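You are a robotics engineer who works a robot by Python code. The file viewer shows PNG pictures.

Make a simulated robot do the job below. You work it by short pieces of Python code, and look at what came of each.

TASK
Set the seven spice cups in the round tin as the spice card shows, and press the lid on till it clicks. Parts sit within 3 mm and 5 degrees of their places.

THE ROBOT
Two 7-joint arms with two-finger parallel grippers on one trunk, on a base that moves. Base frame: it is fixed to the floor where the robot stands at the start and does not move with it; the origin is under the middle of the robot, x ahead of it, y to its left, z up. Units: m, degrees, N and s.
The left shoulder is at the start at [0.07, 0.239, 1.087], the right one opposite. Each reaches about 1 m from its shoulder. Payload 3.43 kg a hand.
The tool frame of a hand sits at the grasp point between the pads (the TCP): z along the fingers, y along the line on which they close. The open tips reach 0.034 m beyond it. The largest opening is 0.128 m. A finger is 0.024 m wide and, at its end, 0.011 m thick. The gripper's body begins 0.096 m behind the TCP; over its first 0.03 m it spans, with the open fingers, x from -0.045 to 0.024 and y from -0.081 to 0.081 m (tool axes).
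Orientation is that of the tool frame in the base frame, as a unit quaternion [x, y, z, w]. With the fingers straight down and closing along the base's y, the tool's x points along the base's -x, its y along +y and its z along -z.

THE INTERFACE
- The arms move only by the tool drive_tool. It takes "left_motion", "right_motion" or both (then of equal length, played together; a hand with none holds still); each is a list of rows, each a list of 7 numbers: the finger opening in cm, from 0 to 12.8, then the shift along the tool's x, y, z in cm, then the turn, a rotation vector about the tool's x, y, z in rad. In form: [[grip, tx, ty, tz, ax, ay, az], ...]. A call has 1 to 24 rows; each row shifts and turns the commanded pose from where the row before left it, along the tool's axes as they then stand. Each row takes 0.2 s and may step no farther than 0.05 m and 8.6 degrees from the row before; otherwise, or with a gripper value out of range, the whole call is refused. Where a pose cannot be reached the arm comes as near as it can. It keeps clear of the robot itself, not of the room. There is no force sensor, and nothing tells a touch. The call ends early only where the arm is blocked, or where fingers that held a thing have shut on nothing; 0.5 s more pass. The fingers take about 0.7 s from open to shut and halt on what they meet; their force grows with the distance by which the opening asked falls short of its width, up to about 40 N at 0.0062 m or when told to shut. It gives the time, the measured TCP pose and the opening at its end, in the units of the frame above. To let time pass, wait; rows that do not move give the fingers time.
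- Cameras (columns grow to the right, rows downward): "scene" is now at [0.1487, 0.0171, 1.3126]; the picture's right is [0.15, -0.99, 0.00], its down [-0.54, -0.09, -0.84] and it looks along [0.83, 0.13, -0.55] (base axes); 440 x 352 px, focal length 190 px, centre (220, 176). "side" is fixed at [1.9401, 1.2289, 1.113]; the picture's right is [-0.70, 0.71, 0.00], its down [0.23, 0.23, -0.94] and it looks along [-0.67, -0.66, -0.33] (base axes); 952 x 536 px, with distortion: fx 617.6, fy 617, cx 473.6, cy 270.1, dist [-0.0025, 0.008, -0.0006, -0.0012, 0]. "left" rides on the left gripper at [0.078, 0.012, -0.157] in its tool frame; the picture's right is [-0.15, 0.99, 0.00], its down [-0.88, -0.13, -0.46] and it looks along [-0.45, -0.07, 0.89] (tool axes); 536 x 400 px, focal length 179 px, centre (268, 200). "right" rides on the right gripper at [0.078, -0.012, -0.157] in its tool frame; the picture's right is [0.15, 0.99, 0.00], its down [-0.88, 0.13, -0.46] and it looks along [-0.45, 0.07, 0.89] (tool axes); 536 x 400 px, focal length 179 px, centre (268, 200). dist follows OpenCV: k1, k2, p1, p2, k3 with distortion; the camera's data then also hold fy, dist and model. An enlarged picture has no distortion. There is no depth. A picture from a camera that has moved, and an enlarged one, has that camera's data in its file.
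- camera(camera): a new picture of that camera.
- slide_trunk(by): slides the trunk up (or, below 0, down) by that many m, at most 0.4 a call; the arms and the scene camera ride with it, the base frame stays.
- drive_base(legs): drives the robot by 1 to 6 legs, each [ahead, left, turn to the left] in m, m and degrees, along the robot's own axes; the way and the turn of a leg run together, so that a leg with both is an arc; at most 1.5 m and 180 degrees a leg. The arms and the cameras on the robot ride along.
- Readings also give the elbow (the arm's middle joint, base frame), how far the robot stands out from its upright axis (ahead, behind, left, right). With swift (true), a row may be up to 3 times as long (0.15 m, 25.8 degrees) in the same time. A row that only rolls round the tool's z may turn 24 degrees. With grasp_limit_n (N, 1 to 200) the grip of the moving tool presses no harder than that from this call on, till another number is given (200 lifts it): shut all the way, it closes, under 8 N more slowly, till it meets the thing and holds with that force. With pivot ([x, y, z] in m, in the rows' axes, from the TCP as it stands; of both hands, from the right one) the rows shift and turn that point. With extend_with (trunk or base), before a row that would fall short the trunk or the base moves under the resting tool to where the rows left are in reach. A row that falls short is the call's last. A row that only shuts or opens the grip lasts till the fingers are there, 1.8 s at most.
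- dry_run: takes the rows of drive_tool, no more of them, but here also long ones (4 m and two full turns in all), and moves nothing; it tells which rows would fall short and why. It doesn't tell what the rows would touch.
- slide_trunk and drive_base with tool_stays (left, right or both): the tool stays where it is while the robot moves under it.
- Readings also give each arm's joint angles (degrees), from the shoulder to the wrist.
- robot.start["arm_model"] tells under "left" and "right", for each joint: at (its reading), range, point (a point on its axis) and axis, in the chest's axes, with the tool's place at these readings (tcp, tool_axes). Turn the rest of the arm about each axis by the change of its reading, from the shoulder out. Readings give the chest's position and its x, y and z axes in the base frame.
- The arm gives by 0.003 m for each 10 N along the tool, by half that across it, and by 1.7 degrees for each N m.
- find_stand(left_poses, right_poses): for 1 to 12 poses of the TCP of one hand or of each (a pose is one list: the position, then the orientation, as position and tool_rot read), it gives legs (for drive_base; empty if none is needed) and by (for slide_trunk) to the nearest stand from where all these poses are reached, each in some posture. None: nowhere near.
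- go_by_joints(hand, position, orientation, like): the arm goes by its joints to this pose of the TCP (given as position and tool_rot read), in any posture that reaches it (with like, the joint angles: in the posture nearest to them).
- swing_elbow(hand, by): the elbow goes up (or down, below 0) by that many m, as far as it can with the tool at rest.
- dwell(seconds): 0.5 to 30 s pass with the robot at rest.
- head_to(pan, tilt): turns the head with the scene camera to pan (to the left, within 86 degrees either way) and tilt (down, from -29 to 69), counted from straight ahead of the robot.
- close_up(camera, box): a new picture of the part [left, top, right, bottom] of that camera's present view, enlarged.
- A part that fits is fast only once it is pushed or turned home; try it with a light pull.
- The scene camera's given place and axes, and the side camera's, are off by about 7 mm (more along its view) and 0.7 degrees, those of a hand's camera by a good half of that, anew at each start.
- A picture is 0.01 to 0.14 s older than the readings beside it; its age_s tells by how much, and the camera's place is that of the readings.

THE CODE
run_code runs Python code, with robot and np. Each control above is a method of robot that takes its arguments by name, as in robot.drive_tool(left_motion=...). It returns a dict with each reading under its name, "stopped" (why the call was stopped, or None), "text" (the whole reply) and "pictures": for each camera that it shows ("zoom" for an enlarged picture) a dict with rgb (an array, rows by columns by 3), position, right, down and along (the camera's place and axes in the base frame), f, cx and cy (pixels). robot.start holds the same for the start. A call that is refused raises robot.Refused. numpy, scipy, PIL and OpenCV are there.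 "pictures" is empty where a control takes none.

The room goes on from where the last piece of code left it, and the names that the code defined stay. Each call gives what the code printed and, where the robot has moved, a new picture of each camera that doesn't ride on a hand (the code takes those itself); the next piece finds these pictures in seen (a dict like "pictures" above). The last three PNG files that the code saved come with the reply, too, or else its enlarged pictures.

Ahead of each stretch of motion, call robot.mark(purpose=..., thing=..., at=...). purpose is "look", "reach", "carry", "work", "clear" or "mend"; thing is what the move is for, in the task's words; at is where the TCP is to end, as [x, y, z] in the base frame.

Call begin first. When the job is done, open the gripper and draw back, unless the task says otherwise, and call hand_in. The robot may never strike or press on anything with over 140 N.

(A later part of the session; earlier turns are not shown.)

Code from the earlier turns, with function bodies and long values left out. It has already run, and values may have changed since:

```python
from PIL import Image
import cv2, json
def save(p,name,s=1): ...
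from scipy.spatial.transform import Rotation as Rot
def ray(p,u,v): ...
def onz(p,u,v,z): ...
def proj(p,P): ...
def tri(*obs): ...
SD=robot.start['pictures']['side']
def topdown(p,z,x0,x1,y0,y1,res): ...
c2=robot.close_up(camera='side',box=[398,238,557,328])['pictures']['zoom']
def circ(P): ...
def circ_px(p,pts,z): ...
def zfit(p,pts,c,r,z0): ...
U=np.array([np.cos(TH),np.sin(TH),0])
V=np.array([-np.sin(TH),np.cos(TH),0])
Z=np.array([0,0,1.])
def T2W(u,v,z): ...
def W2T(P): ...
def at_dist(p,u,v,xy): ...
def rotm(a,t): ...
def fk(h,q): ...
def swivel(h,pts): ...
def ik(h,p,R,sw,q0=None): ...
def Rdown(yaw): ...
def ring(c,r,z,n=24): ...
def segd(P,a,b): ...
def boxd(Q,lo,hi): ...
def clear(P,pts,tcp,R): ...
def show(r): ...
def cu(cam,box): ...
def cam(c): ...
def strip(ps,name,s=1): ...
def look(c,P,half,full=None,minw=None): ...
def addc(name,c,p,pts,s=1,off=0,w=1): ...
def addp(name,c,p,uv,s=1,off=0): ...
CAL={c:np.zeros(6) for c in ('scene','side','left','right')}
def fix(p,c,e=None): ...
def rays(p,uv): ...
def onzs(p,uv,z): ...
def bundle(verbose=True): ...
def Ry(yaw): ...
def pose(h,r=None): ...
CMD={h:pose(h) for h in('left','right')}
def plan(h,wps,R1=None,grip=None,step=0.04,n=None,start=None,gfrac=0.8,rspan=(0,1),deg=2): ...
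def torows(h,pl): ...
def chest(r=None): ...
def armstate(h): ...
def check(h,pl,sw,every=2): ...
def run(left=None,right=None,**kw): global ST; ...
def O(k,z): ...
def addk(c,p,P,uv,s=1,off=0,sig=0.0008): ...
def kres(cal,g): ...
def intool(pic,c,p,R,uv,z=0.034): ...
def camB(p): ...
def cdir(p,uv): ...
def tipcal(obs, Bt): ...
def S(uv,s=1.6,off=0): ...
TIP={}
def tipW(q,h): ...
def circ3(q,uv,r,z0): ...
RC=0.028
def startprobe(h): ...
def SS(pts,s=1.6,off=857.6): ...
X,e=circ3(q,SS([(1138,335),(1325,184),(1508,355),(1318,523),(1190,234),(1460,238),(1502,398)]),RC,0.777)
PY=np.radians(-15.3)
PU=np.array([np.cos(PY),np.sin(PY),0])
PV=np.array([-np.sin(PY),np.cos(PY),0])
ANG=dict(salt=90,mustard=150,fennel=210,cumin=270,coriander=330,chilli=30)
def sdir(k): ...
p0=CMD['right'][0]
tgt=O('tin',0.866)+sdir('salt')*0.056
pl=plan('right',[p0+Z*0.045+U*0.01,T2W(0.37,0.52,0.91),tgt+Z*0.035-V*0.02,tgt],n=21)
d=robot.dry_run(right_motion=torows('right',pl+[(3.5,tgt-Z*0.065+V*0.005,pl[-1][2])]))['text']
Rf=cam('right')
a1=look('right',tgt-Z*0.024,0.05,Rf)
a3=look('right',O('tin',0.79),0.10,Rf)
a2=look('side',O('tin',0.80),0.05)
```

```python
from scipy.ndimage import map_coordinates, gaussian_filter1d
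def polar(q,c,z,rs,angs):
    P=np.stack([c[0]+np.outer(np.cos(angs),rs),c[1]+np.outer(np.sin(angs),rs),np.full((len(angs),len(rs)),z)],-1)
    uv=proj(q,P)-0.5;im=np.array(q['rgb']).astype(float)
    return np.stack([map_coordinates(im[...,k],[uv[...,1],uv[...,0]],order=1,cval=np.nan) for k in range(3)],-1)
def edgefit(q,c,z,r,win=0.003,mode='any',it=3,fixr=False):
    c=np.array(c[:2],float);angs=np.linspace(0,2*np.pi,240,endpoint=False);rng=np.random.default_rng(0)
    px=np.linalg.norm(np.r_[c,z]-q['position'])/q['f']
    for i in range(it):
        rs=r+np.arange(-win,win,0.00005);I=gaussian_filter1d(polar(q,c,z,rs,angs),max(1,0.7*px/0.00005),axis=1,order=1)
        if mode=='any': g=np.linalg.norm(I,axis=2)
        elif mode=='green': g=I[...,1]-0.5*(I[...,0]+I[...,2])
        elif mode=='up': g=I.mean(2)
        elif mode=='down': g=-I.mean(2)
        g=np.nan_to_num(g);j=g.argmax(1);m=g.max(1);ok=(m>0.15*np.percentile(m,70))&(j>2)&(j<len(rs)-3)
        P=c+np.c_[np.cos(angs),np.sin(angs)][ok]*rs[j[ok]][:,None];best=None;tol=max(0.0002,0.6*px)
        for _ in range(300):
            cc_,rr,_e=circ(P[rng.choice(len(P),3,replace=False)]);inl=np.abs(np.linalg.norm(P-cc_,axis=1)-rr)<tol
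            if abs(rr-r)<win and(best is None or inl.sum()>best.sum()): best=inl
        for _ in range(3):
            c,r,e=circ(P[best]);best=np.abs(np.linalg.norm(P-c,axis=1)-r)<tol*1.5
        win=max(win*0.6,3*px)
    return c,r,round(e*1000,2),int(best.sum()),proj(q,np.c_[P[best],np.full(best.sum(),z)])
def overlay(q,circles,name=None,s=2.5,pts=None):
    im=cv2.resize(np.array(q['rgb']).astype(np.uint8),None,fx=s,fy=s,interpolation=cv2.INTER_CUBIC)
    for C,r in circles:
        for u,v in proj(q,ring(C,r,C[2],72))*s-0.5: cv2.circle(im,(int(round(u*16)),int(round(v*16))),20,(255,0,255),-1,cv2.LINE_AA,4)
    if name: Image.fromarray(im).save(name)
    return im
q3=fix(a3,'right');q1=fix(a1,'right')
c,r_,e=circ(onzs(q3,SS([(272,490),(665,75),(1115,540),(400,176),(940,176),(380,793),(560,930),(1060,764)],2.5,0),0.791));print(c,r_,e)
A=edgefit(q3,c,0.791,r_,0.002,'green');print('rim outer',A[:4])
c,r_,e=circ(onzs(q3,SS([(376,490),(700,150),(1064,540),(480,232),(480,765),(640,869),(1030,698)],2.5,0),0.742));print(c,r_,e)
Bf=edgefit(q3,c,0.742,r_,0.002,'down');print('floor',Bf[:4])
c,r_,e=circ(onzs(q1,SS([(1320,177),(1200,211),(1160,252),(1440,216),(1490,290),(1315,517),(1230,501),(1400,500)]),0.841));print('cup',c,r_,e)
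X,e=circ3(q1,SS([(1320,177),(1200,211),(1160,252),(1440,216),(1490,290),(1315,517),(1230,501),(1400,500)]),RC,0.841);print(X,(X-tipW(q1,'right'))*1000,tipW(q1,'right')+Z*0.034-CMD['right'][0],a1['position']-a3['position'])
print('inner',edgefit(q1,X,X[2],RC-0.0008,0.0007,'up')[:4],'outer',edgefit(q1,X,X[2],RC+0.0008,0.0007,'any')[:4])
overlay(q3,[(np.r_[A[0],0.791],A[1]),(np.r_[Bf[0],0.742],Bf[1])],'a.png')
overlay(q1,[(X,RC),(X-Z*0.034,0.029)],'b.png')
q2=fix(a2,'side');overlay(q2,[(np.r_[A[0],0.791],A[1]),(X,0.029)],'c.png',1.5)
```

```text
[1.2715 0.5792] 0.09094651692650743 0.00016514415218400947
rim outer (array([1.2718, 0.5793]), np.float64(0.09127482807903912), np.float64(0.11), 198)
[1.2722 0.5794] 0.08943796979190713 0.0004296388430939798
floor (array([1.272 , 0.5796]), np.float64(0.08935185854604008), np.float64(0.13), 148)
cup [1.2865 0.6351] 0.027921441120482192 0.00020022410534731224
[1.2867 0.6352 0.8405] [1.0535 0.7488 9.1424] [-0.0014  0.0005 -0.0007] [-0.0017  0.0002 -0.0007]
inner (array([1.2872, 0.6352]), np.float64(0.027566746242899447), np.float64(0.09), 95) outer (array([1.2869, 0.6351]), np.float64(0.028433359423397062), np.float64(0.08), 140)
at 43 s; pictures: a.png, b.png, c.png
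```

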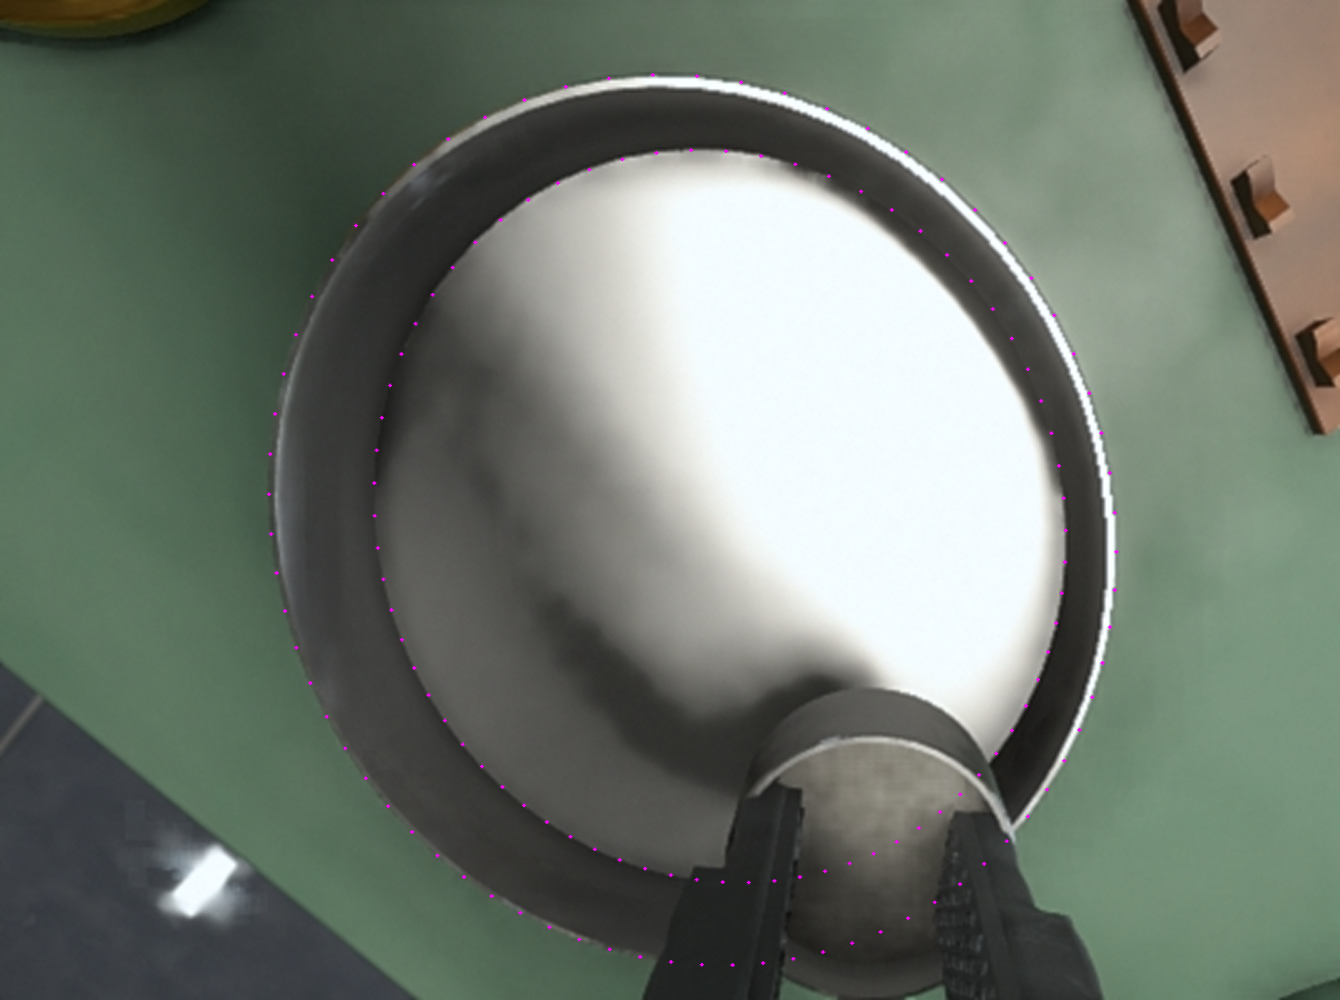

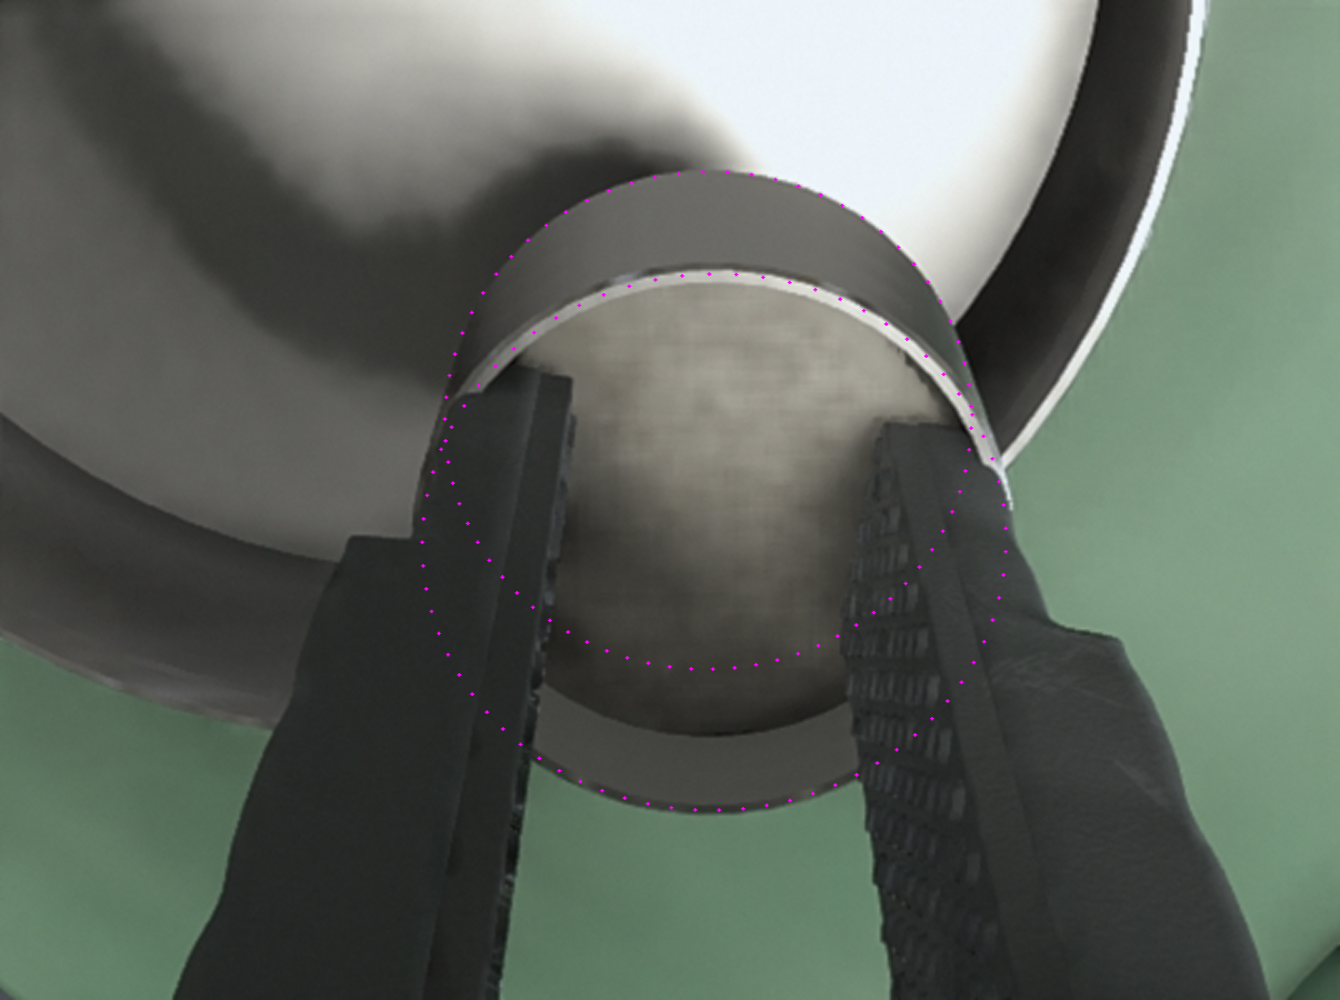

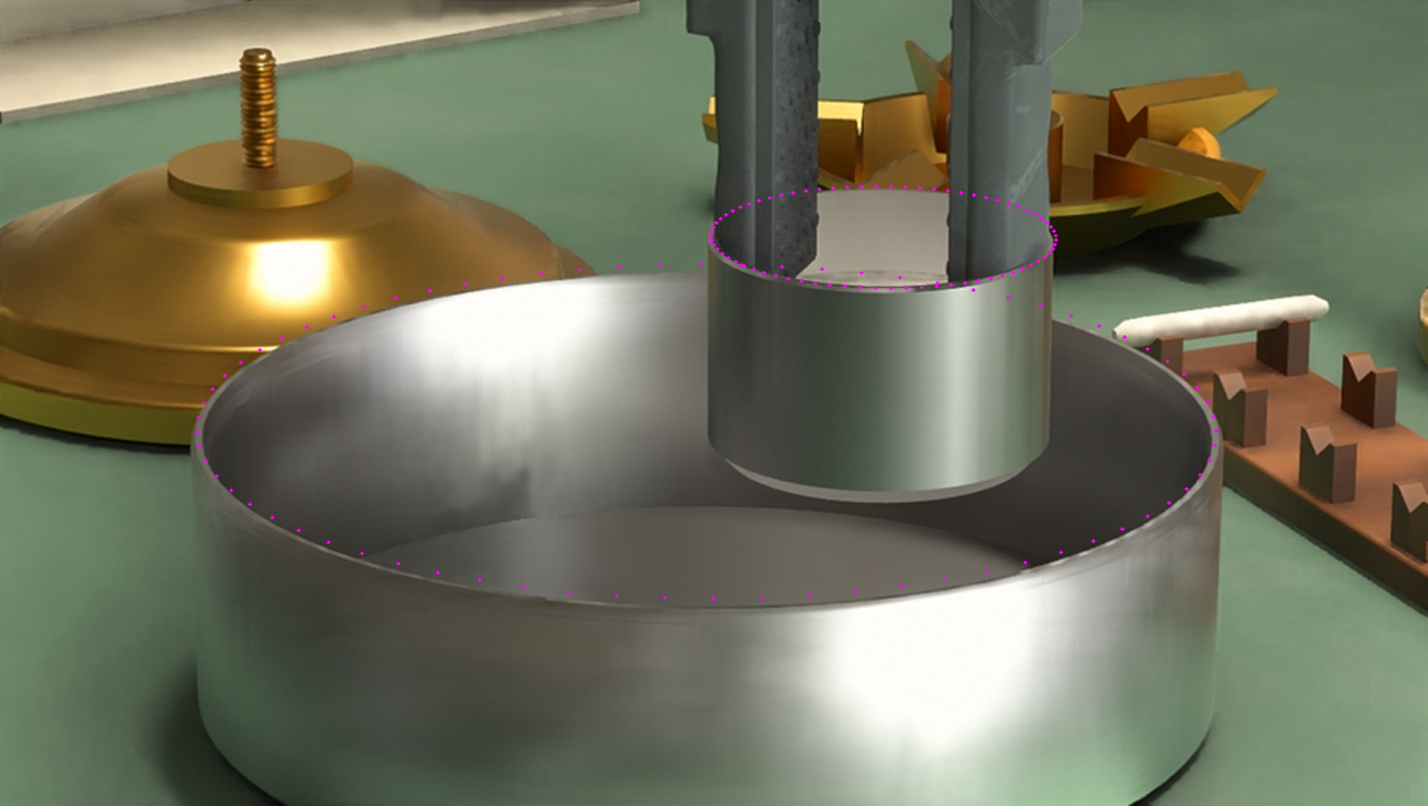

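```python
MOUNT={}
Rc=CMD['right'][1]
MOUNT['right']=Rot.from_matrix([Rc.T@camB(fix(p,'right',np.r_[CAL['right'][:3],np.radians([0.2,0.2,0.05])])) for p in(a1,a3,Rf)]).mean().as_matrix()
def hfix(p,h):
    q=dict(p);P,R=CMD[h];B=R@MOUNT[h];q['right'],q['down'],q['along']=B.T;q['position']=P+R[:,2]*0.034-B@TIP[h];return q
RTO=0.0921
def scaleto(q,c,z,r,r1): o=q['position'];return o+(np.r_[c,z]-o)*r1/r
def tinfit(q,c=None,win=0.004):
    c=TIN if c is None else c
    A=edgefit(q,c,c[2],RTO,win,'green');print(' tinfit',A[1:4]);return scaleto(q,A[0],c[2],A[1],RTO)
q1=hfix(a1,'right');q3=hfix(a3,'right')
TIN=tinfit(q3,np.array([1.272,0.579,0.789]));print('tin',TIN)
print('inner edge',edgefit(q3,TIN,TIN[2],0.090,0.0015,'up')[:4])
Bf=edgefit(q3,TIN,0.742,0.0895,0.003,'down');print('floor',Bf[:4],scaleto(q3,Bf[0],0.742,Bf[1],0.09))
X,e=circ3(q1,SS([(1320,177),(1200,211),(1160,252),(1440,216),(1490,290),(1315,517),(1230,501),(1400,500)]),RC,0.841)
d=X-TIN;print('cup',X,'rel',d@PU,d@PV,d[2],'in tool',Rc.T@(X-CMD['right'][0]))
# side view cross-check
tn=circ3(q2,SS([(191,440),(1223,440),(700,272),(700,611),(400,303),(400,575),(1000,577)],1.5,0),RTO,0.789)[0]
print('side px tin',proj(q2,TIN),proj(q2,tn),' cup',proj(q2,X),np.array([880.5,239])/1.5)
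ct,rt_,_=circ(onzs(q2,SS([(191,440),(1223,440),(700,272),(700,611),(400,303),(400,575),(1000,577)],1.5,0),0.7893));print(ct,rt_)
print('floor z',zfit(q2,[(700/1.5,507/1.5),(900/1.5,522/1.5),(500/1.5,522/1.5)],ct,0.09,0.74),'bottom',zfit(fix(c2,'side'),[(200,428),(300,463),(470,482),(650,463),(760,420)],ct,0.092,0.74))
```

```text
tinfit (np.float64(0.09215341528250565), np.float64(0.11), 198)
tin [1.2723 0.5788 0.7891]
inner edge (array([1.2726, 0.5786]), np.float64(0.09044579877430174), np.float64(0.08), 120)
floor (array([1.2722, 0.5789]), np.float64(0.08943499427779045), np.float64(0.13), 148) [1.2725 0.5789 0.7402]
cup [1.2881 0.6347 0.8411] rel 0.0004832428770952966 0.058119860316018096 0.05196137545336044 in tool [-0.0013  0.0003  0.0249]
side px tin [468.4018 284.4502] [470.097  283.6189]  cup [583.8083 155.5906] [587.     159.3333]
[1.2718 0.5789] 0.09211842633846298
floor z (np.float64(0.7410986453890399), np.float64(0.00020669376720477452)) bottom (np.float64(0.7385784067130768), np.float64(0.00045632550496364646))
at 43 s; pictures: none, as the robot has not moved
```

```python
RR=0.060
INH=Rc.T@(X-CMD['right'][0])
def slot(k,R=None): return TIN+(sdir(k)*(RR if R is None else R) if k!='turmeric' else 0)
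def tcpfor(h,C,z): return np.r_[(C-CMD[h][1]@INH)[:2],z]
tgt=tcpfor('right',slot('salt',0.0597),0.8052);p0=CMD['right'][0]
r=run(right=plan('right',[np.r_[p0[:2],0.812],tgt],n=7))
def views(h):
    global Rf,a1,a2,a3
    Rf=hfix(cam(h),h);a1=look(h,CMD[h][0]-Z*0.024,0.05,Rf);a3=look(h,TIN,0.098,Rf);a2=look('side',TIN,0.05,fix(SD,'side'))
    return hfix(a1,h),hfix(a3,h)
q1,q3=views('right')
def cupfit(q,C,win=0.002):
    A=edgefit(q,C,C[2],RC,win,'any');print(' cupfit',A[1:4]);return np.r_[A[0],C[2]]
def measure(h,k,others=()):
    global TIN
    TIN=tinfit(q3);X=cupfit(q1,CMD[h][0]+CMD[h][1]@INH);d=X-TIN
    print('tin',TIN,'cup rel',np.round(np.array([d@PU,d@PV,d[2]])*1000,1),'err to slot',np.round((X-slot(k))[:2]*1000,1),'in tool',CMD[h][1].T@(X-CMD[h][0]))
    overlay(q3,[(TIN,RTO),(X,RC)],'a.png');save(a2,'b.png');return X
X=measure('right','salt')
```

```text
right t 46.8 at [0.4338 0.8164 0.8067] err mm [-0.2 -1.   1.5] deg [ 0.14 -0.09 -0.01] grip 0.0288
right q [61.4, -9.9, -91.9, 45.8, 67.0, -72.8, 18.3] sw 2 lamp [0.126 0.13 ] card [0.222 0.379] chest [-0.1899  0.7057  1.3561]
 tinfit (np.float64(0.09215381184960324), np.float64(0.13), 212)
 cupfit (np.float64(0.028405562330800667), np.float64(0.08), 146)
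tin [1.2723 0.5794 0.7892] cup rel [ 0.3 59.1 -8.9] err to slot [ 0.1 -1. ] in tool [-0.0014  0.0001  0.0249]
at 49 s; pictures: scene, side, a.png, b.png
```

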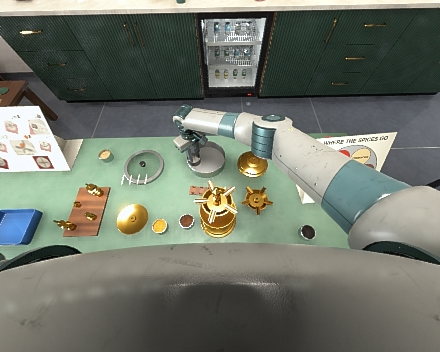

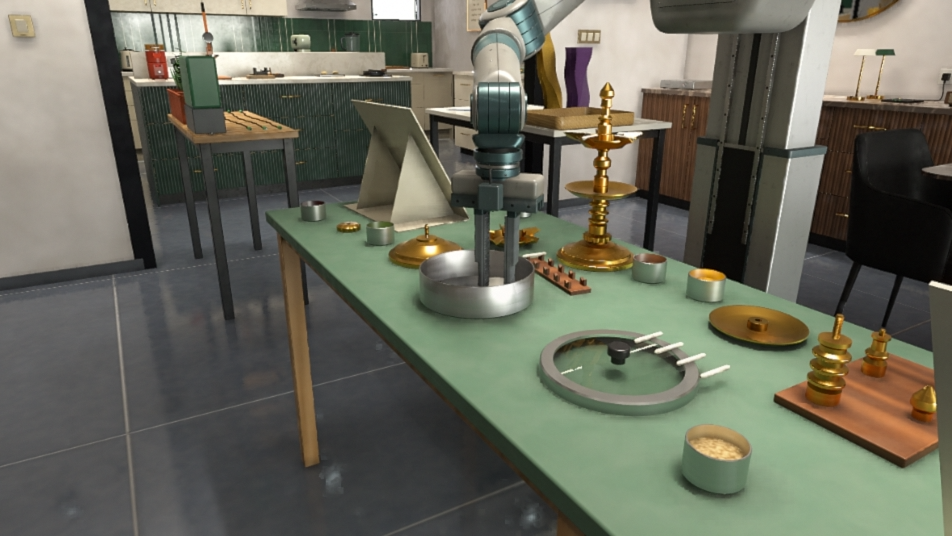

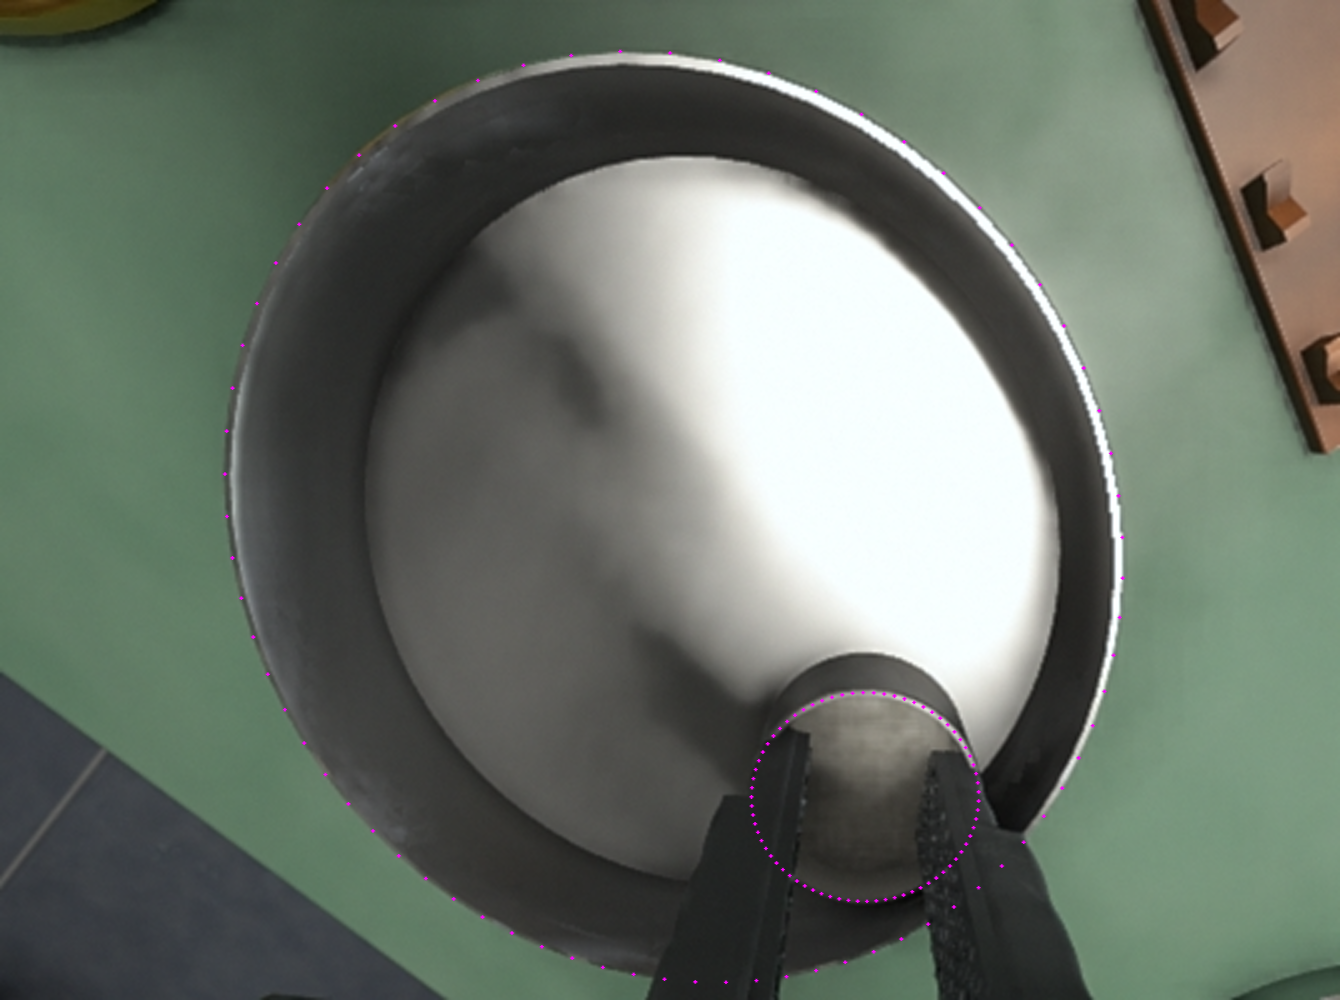

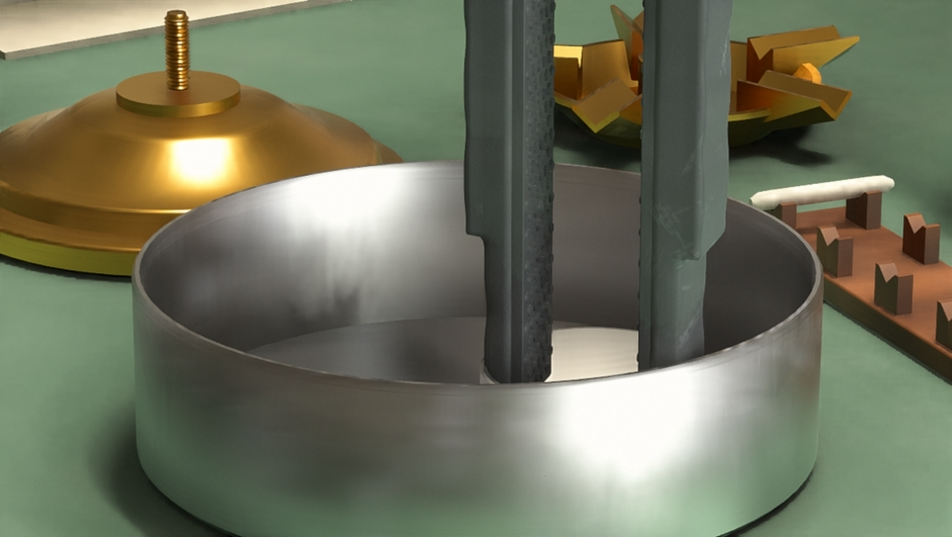

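```python
def fl(p): return [float(x) for x in p]
def setdown(h,k,X,dz=None):
    p0,R=CMD[h];d=slot(k)-X;d[2]=(TIN[2]-0.0107)-X[2] if dz is None else dz;print('set',np.round(d*1000,1))
    assert np.linalg.norm(d)<0.008
    robot.mark(purpose='clear',thing=k+' spice cup',at=fl(p0+d))
    return run(**{h:[(3.5,p0+d*[1,1,0.3],R),(3.5,p0+d*[1,1,0.9],R),(3.5,p0+d,R),(1.5,p0+d,R)]})
r=setdown('right','salt',X)
assert r['right_gripper_width']<0.018
tgt=O('mustard',0.823);p0=CMD['right'][0]
robot.mark(purpose='reach',thing='mustard spice cup',at=fl(O('mustard',0.801)))
pl=plan('right',[p0+Z*0.03,p0+Z*0.09,T2W(0.36,0.52,0.90),tgt+Z*0.045+U*0.01,tgt],n=22)
check('right',pl,3,3)
d=robot.dry_run(right_motion=torows('right',pl))['text'];print(d);assert d.startswith('every')
r=run(right=pl)
ZC=0.7768
def seecup(h,k):
    global Rf,a1,q1
    Rf=hfix(cam(h),h);a1=look(h,O(k,ZC),0.05,Rf);q1=hfix(a1,h)
    X=cupfit(q1,O(k,ZC),0.006);X=cupfit(q1,X,0.0015);print('cup',X,'from tcp',np.round((X-CMD[h][0])*1000,1))
    Image.fromarray(np.hstack([overlay(Rf,[],s=1.6),overlay(q1,[(X,RC)],s=1.6)])).save('a.png');return X
X=seecup('right','mustard')
t1=cu('scene',[170,130,244,189]);save(t1,'b.png',2)
```

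```text
set [-0.1  1.  -1.8]
right t 51.3 at [0.4329 0.8173 0.8059] err mm [-0.8 -0.8  2.5] deg [-0.16  0.2  -0.01] grip 0.0148
right q [61.3, -10.4, -91.9, 44.9, 66.9, -72.9, 18.0] sw 2 lamp [0.124 0.13 ] card [0.225 0.381] chest [-0.1899  0.7057  1.3561]
   [0.4335 0.8183 0.8074] [ 62. -11. -93.  44.  68. -72.  17.] 0.0 lamp [0.124 0.13 ] card [0.229 0.382]
   [0.4334 0.818  0.8662] [ 67.  -7. -93.  54.  71. -77.  23.] 0.0 lamp [0.16  0.135] card [0.221 0.381]
   [0.4061 0.7071 0.8953] [ 69.  11. -93.  80.  70. -80.  31.] 0.0 lamp [0.196 0.119] card [0.159 0.272]
   [0.3648 0.5848 0.8969] [ 68.  28. -93.  98.  68. -79.  31.] 0.0 lamp [0.194 0.104] card [0.144 0.158]
   [0.2841 0.4845 0.8909] [ 64.  44. -94. 115.  63. -78.  33.] 0.0 lamp [0.192 0.108] card [0.134 0.062]
   [0.1765 0.414  0.8781] [ 56.  59. -96. 130.  53. -76.  35.] 0.0 lamp [0.221 0.157] card [0.167 0.073]
   [0.0877 0.3652 0.8492] [ 46.  69. -98. 135.  41. -70.  36.] 0.0 lamp [0.252 0.205] card [0.219 0.107]
   [0.0673 0.3565 0.823 ] [ 41.  69. -98. 133.  36. -67.  36.] 0.0 lamp [0.253 0.219] card [0.224 0.112]
every row is in reach
right t 56.8 at [0.0665 0.3549 0.8231] err mm [-1.1 -1.4  0.1] deg [-0.03  0.11 -0.01] grip 0.0148
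right q [46.7, 69.1, -105.6, 133.9, 35.6, -65.4, 38.6] sw 6 lamp [0.257 0.22 ] card [0.227 0.113] chest [-0.1915  0.7017  1.3565]
 cupfit (np.float64(0.027189841237100297), np.float64(0.03), 87)
 cupfit (np.float64(0.02719835124896782), np.float64(0.04), 167)
cup [0.8168 0.2821 0.7768] from tcp [  1.3  -0.7 -46.2]
at 57 s; pictures: scene, side, a.png, b.png
```

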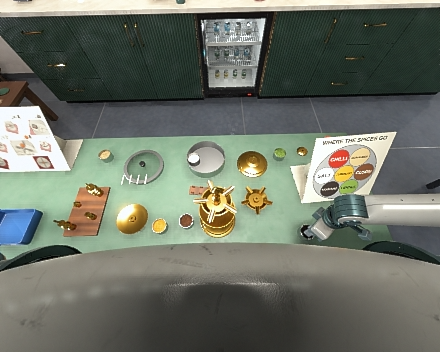

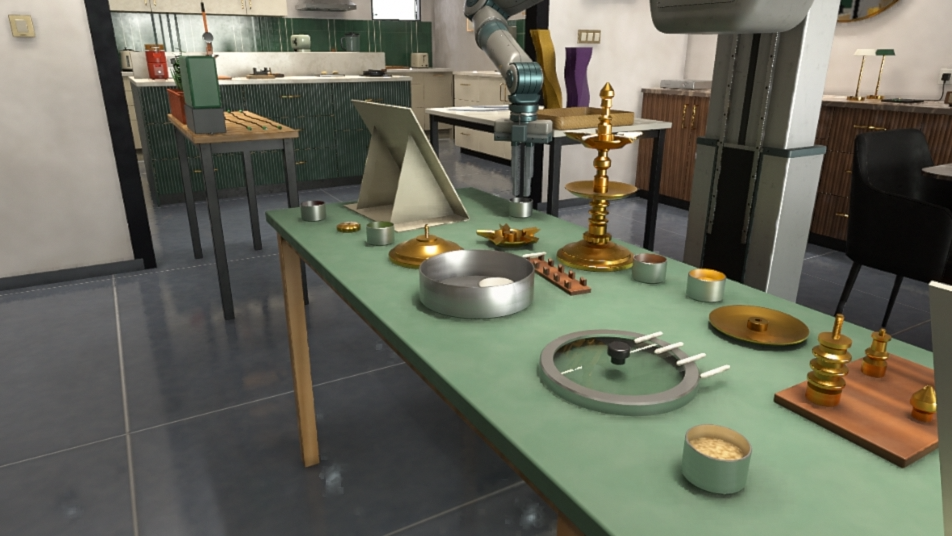

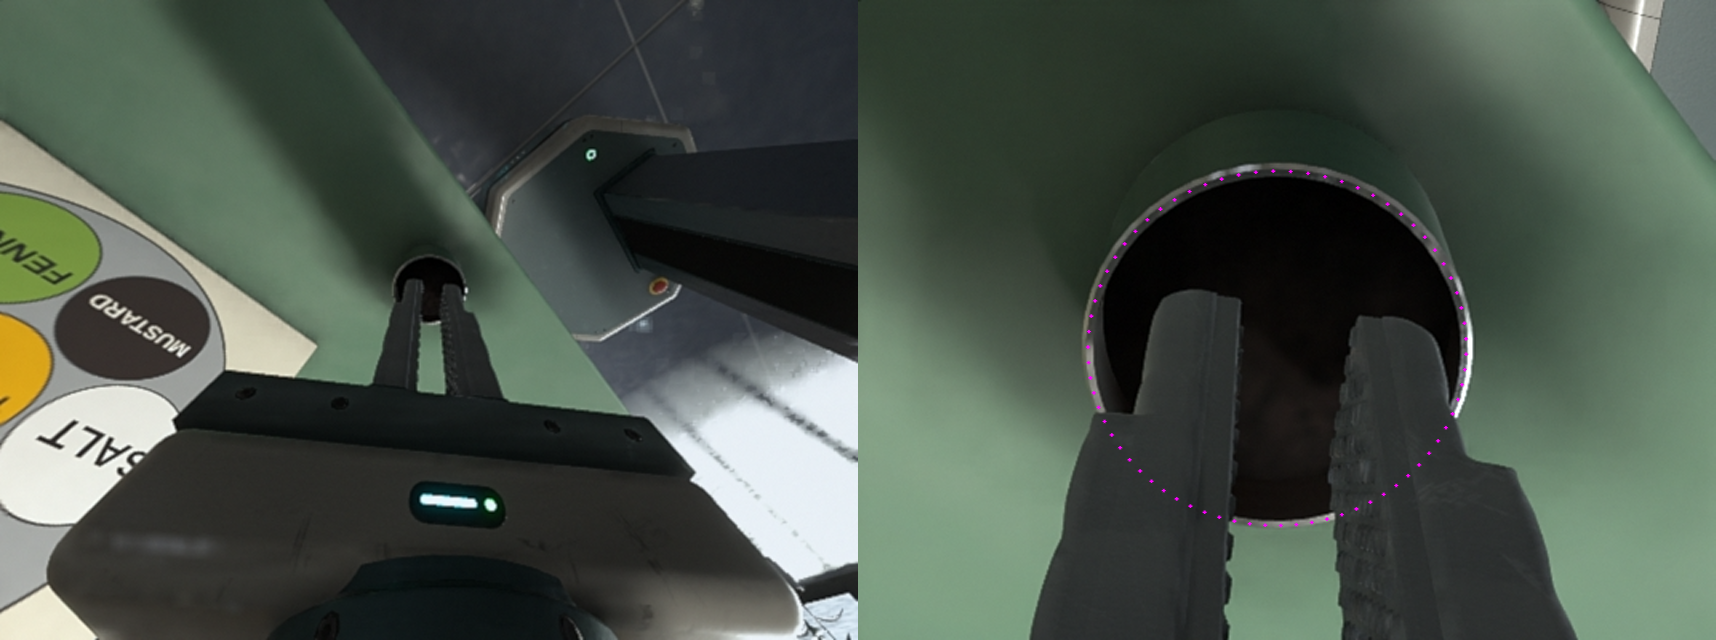

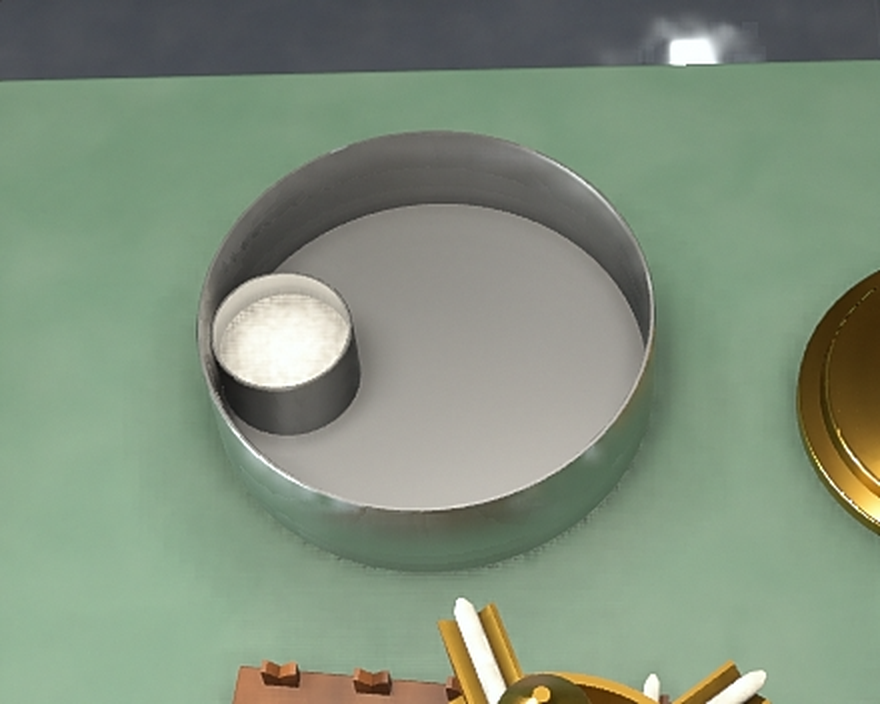

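```python
def pick(h,k,X):
    p0,R=CMD[h];tgt=np.r_[(X-R@(INH*[0.6,0.6,0]))[:2],X[2]+0.0245];assert np.linalg.norm((tgt-p0)[:2])<0.008
    pl=plan(h,[tgt+Z*0.014,tgt+Z*0.0005],n=3)+[(3.5,tgt,R),(3.5,tgt,R)]
    r=run(**{h:pl},grasp_limit_n=20);assert 0.026<r[h+'_gripper_width']<0.031,r[h+'_gripper_width']
def dry(h,pl,down=0):
    ex=[(pl[-1][0],pl[-1][1]-Z*down,pl[-1][2])] if down else []
    d=robot.dry_run(**{h+'_motion':torows(h,(pl+ex)[-24:])})['text'];print(d);assert d.startswith('every')
PLACED=['salt']
def measure(h,k):
    global TIN,INH,q1,q3,POS
    q1,q3=views(h)
    TIN=tinfit(q3);X=cupfit(q1,CMD[h][0]+CMD[h][1]@INH);d=X-TIN;INH=CMD[h][1].T@(X-CMD[h][0])
    print('tin',TIN,'cup rel',np.round(np.array([d@PU,d@PV,d[2]])*1000,1),'err to slot',np.round((X-slot(k))[:2]*1000,1),'in tool',INH)
    cs=[(TIN,RTO),(X,RC),(X-Z*0.034,0.029)];POS={}
    for o in PLACED:
        try:
            C=slot(o)-Z*0.0105;qo=hfix(look(h,C,0.036,Rf),h);A=edgefit(qo,C,C[2],RC,0.002,'any');Y=np.r_[A[0],C[2]];d=Y-TIN;POS[o]=Y
            print('  ',o,'R',round(np.linalg.norm(d[:2])*1000,1),'ang',round(np.degrees(np.arctan2(d@PV,d@PU))%360,1),'r',round(A[1]*1000,1),A[2:4]);cs.append((Y,RC))
        except Exception as ex: print(o,ex)
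    overlay(q3,cs,'a.png');overlay(q1,cs,'b.png',1.6);return X
pick('right','mustard',X);INH[2]=0.0245
p0=CMD['right'][0];tgt=tcpfor('right',slot('mustard',0.058)-PV*0.002-PU*0.001,0.862)
robot.mark(purpose='carry',thing='mustard spice cup',at=fl(tcpfor('right',slot('mustard'),0.803)))
pl=plan('right',[p0+Z*0.07+U*0.005,T2W(0.37,0.53,0.905),tgt+Z*0.035-V*0.02,tgt],n=20)
check('right',pl,3,3);dry('right',pl,0.06)
r=run(right=pl)
X=measure('right','mustard')
```

```text
right t 62.6 at [0.0669 0.3546 0.8043] err mm [-1.5 -0.6  3. ] deg [ 0.2   0.16 -0.01] grip 0.0279
right q [45.3, 67.7, -105.7, 130.9, 34.9, -63.5, 38.4] sw 6 lamp [0.253 0.222] card [0.216 0.107] chest [-0.1919  0.7021  1.3565]
   [0.0715 0.3568 0.8176] [ 40.  68. -98. 132.  36. -67.  36.] 0.0 lamp [0.251 0.217] card [0.217 0.106]
   [0.1313 0.3901 0.8684] [ 52.  63. -97. 134.  48. -74.  36.] 0.0 lamp [0.238 0.177] card [0.194 0.088]
   [0.2376 0.4526 0.89  ] [ 62.  50. -95. 122.  60. -78.  35.] 0.0 lamp [0.201 0.117] card [0.145 0.061]
   [0.3317 0.5342 0.8996] [ 67.  35. -94. 106.  67. -79.  32.] 0.0 lamp [0.193 0.101] card [0.139 0.107]
   [0.3761 0.6493 0.9009] [ 68.  19. -93.  92.  69. -81.  33.] 0.0 lamp [0.192 0.097] card [0.158 0.218]
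   [0.3811 0.7562 0.8842] [ 66.   5. -93.  78.  68. -81.  34.] 0.0 lamp [0.165 0.088] card [0.162 0.321]
   [0.382  0.7858 0.862 ] [ 64.   0. -93.  72.  66. -80.  33.] 0.0 lamp [0.146 0.078] card [0.171 0.349]
every row is in reach
right t 68.4 at [0.3809 0.7837 0.8621] err mm [-1.6 -1.7  0.1] deg [-0.11 -0.03 -0.01] grip 0.028
right q [64.9, 1.5, -93.0, 74.2, 66.3, -80.0, 34.3] sw 3 lamp [0.147 0.077] card [0.168 0.347] chest [-0.1901  0.7057  1.3555]
 tinfit (np.float64(0.09208004012301323), np.float64(0.16), 185)
 cupfit (np.float64(0.026764817631847983), np.float64(0.06), 142)
tin [1.273  0.5803 0.7892] cup rel [-53.3  23.7  48.3] err to slot [-3.  -5.8] in tool [ 0.0014 -0.0004  0.0245]
   salt R 61.6 ang 90.4 r 27.2 (np.float64(0.11), 66)
at 71 s; pictures: scene, side, a.png, b.png
```

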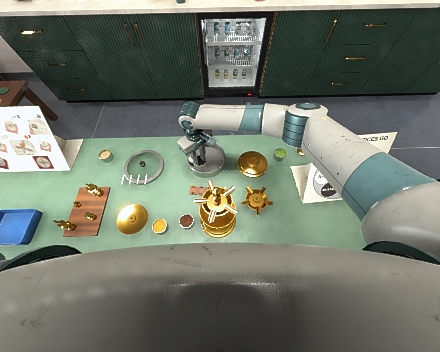

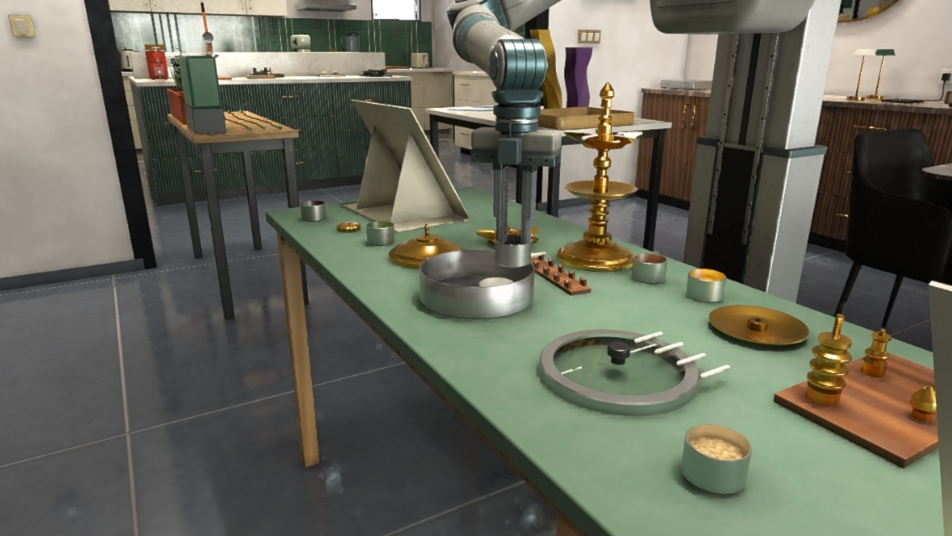

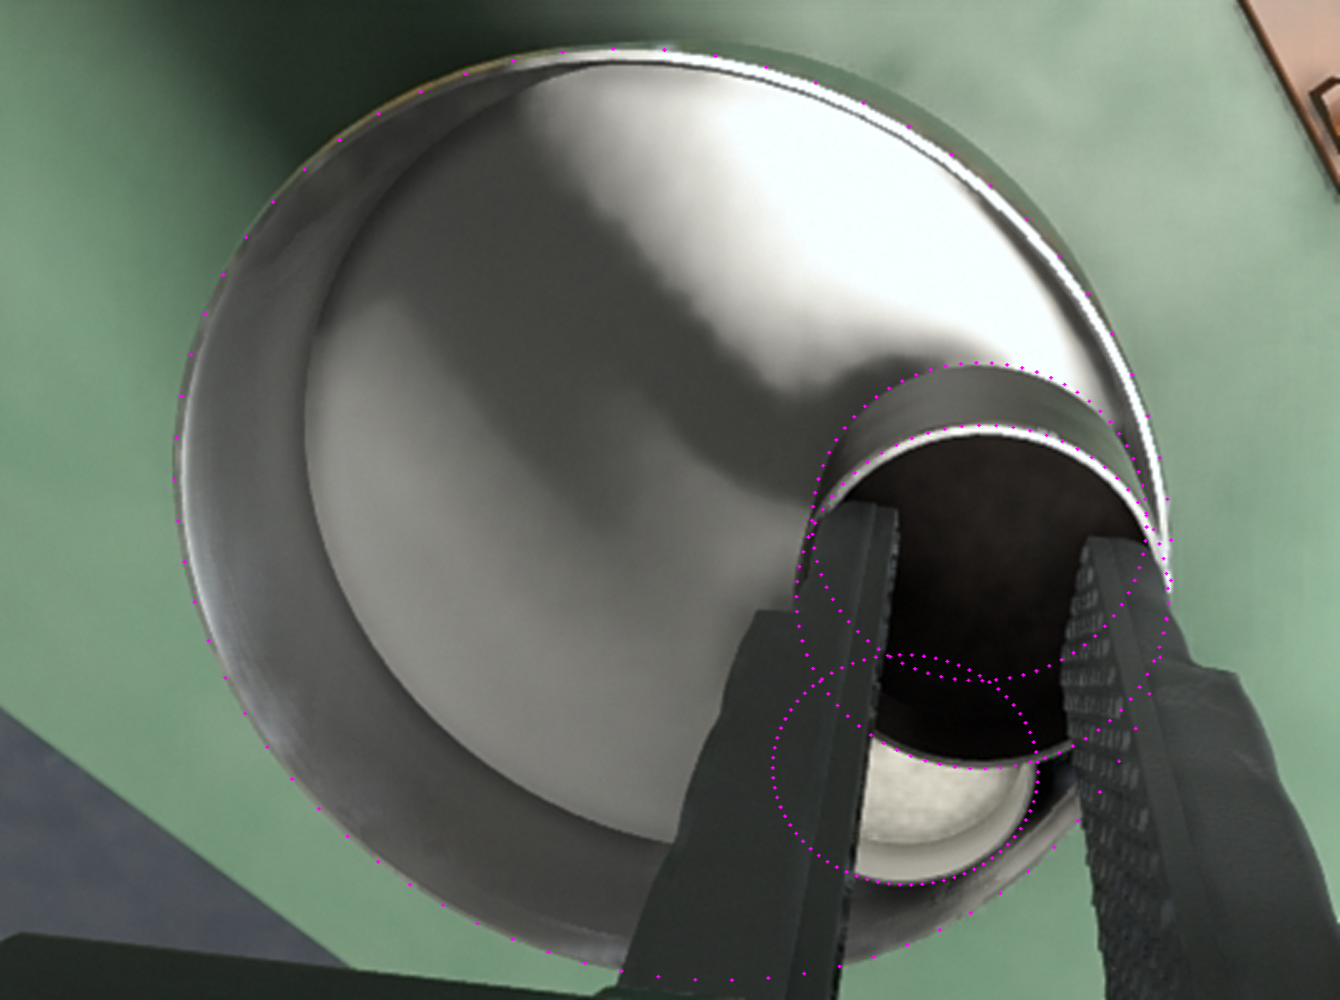

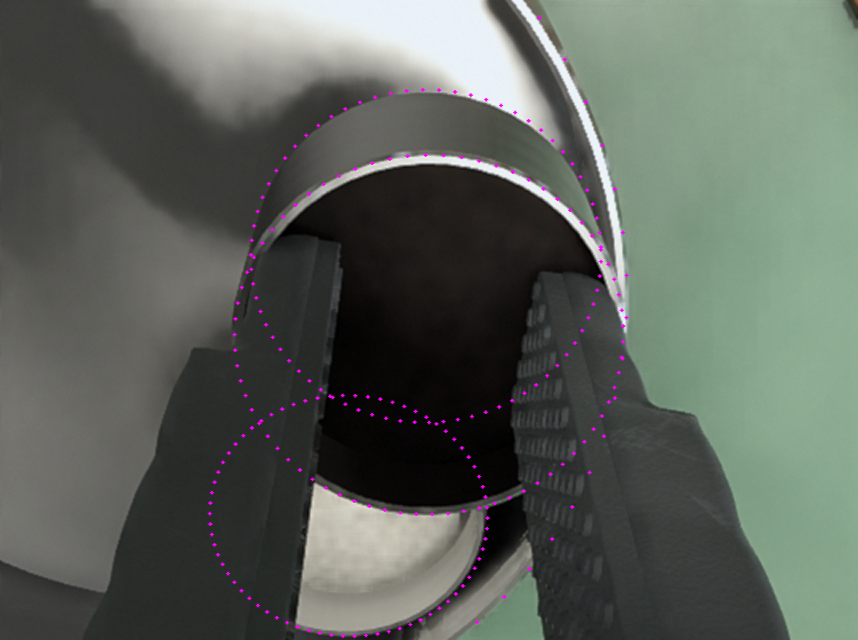

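```python
X=scaleto(q1,X[:2],X[2],0.026765,0.0272);INH=CMD['right'][1].T@(X-CMD['right'][0]);print(INH)
def lower(h,k,off,n=7):
    # off: sideways allowance while going in
    p0=CMD[h][0];zend=TIN[2]-0.0107+INH[2]+0.0015
    a=tcpfor(h,slot(k)+off,p0[2]-0.006);b=tcpfor(h,slot(k)+off,zend+0.008);c=tcpfor(h,slot(k)+off*0.3,zend)
    return run(**{h:plan(h,[a,(a+b)/2,b,c],n=n)})
off=-sdir('mustard')*0.002+sdir('fennel')*0.0025
r=lower('right','mustard',-sdir('mustard')*0.0032+sdir('fennel')*0.003)
X=measure('right','mustard')
```

```text
[ 0.0002 -0.0001  0.0275]
right t 75.6 at [0.3814 0.7887 0.8107] err mm [-1.6 -1.1  3.2] deg [ 0.   -0.   -0.01] grip 0.028
right q [61.3, -1.0, -95.3, 66.4, 64.7, -74.8, 30.9] sw 6 lamp [0.113 0.072] card [0.169 0.352] chest [-0.1903  0.7057  1.3558]
 tinfit (np.float64(0.09172125214987337), np.float64(0.15), 128)
 cupfit (np.float64(0.02719865733765588), np.float64(0.05), 138)
tin [1.2732 0.5792 0.7884] cup rel [-52.4  30.1  -8.5] err to slot [-0.4  0.2] in tool [ 0.0002 -0.0001  0.0275]
   salt R 60.2 ang 89.9 r 27.6 (np.float64(0.06), 119)
at 78 s; pictures: scene, side, a.png, b.png
```

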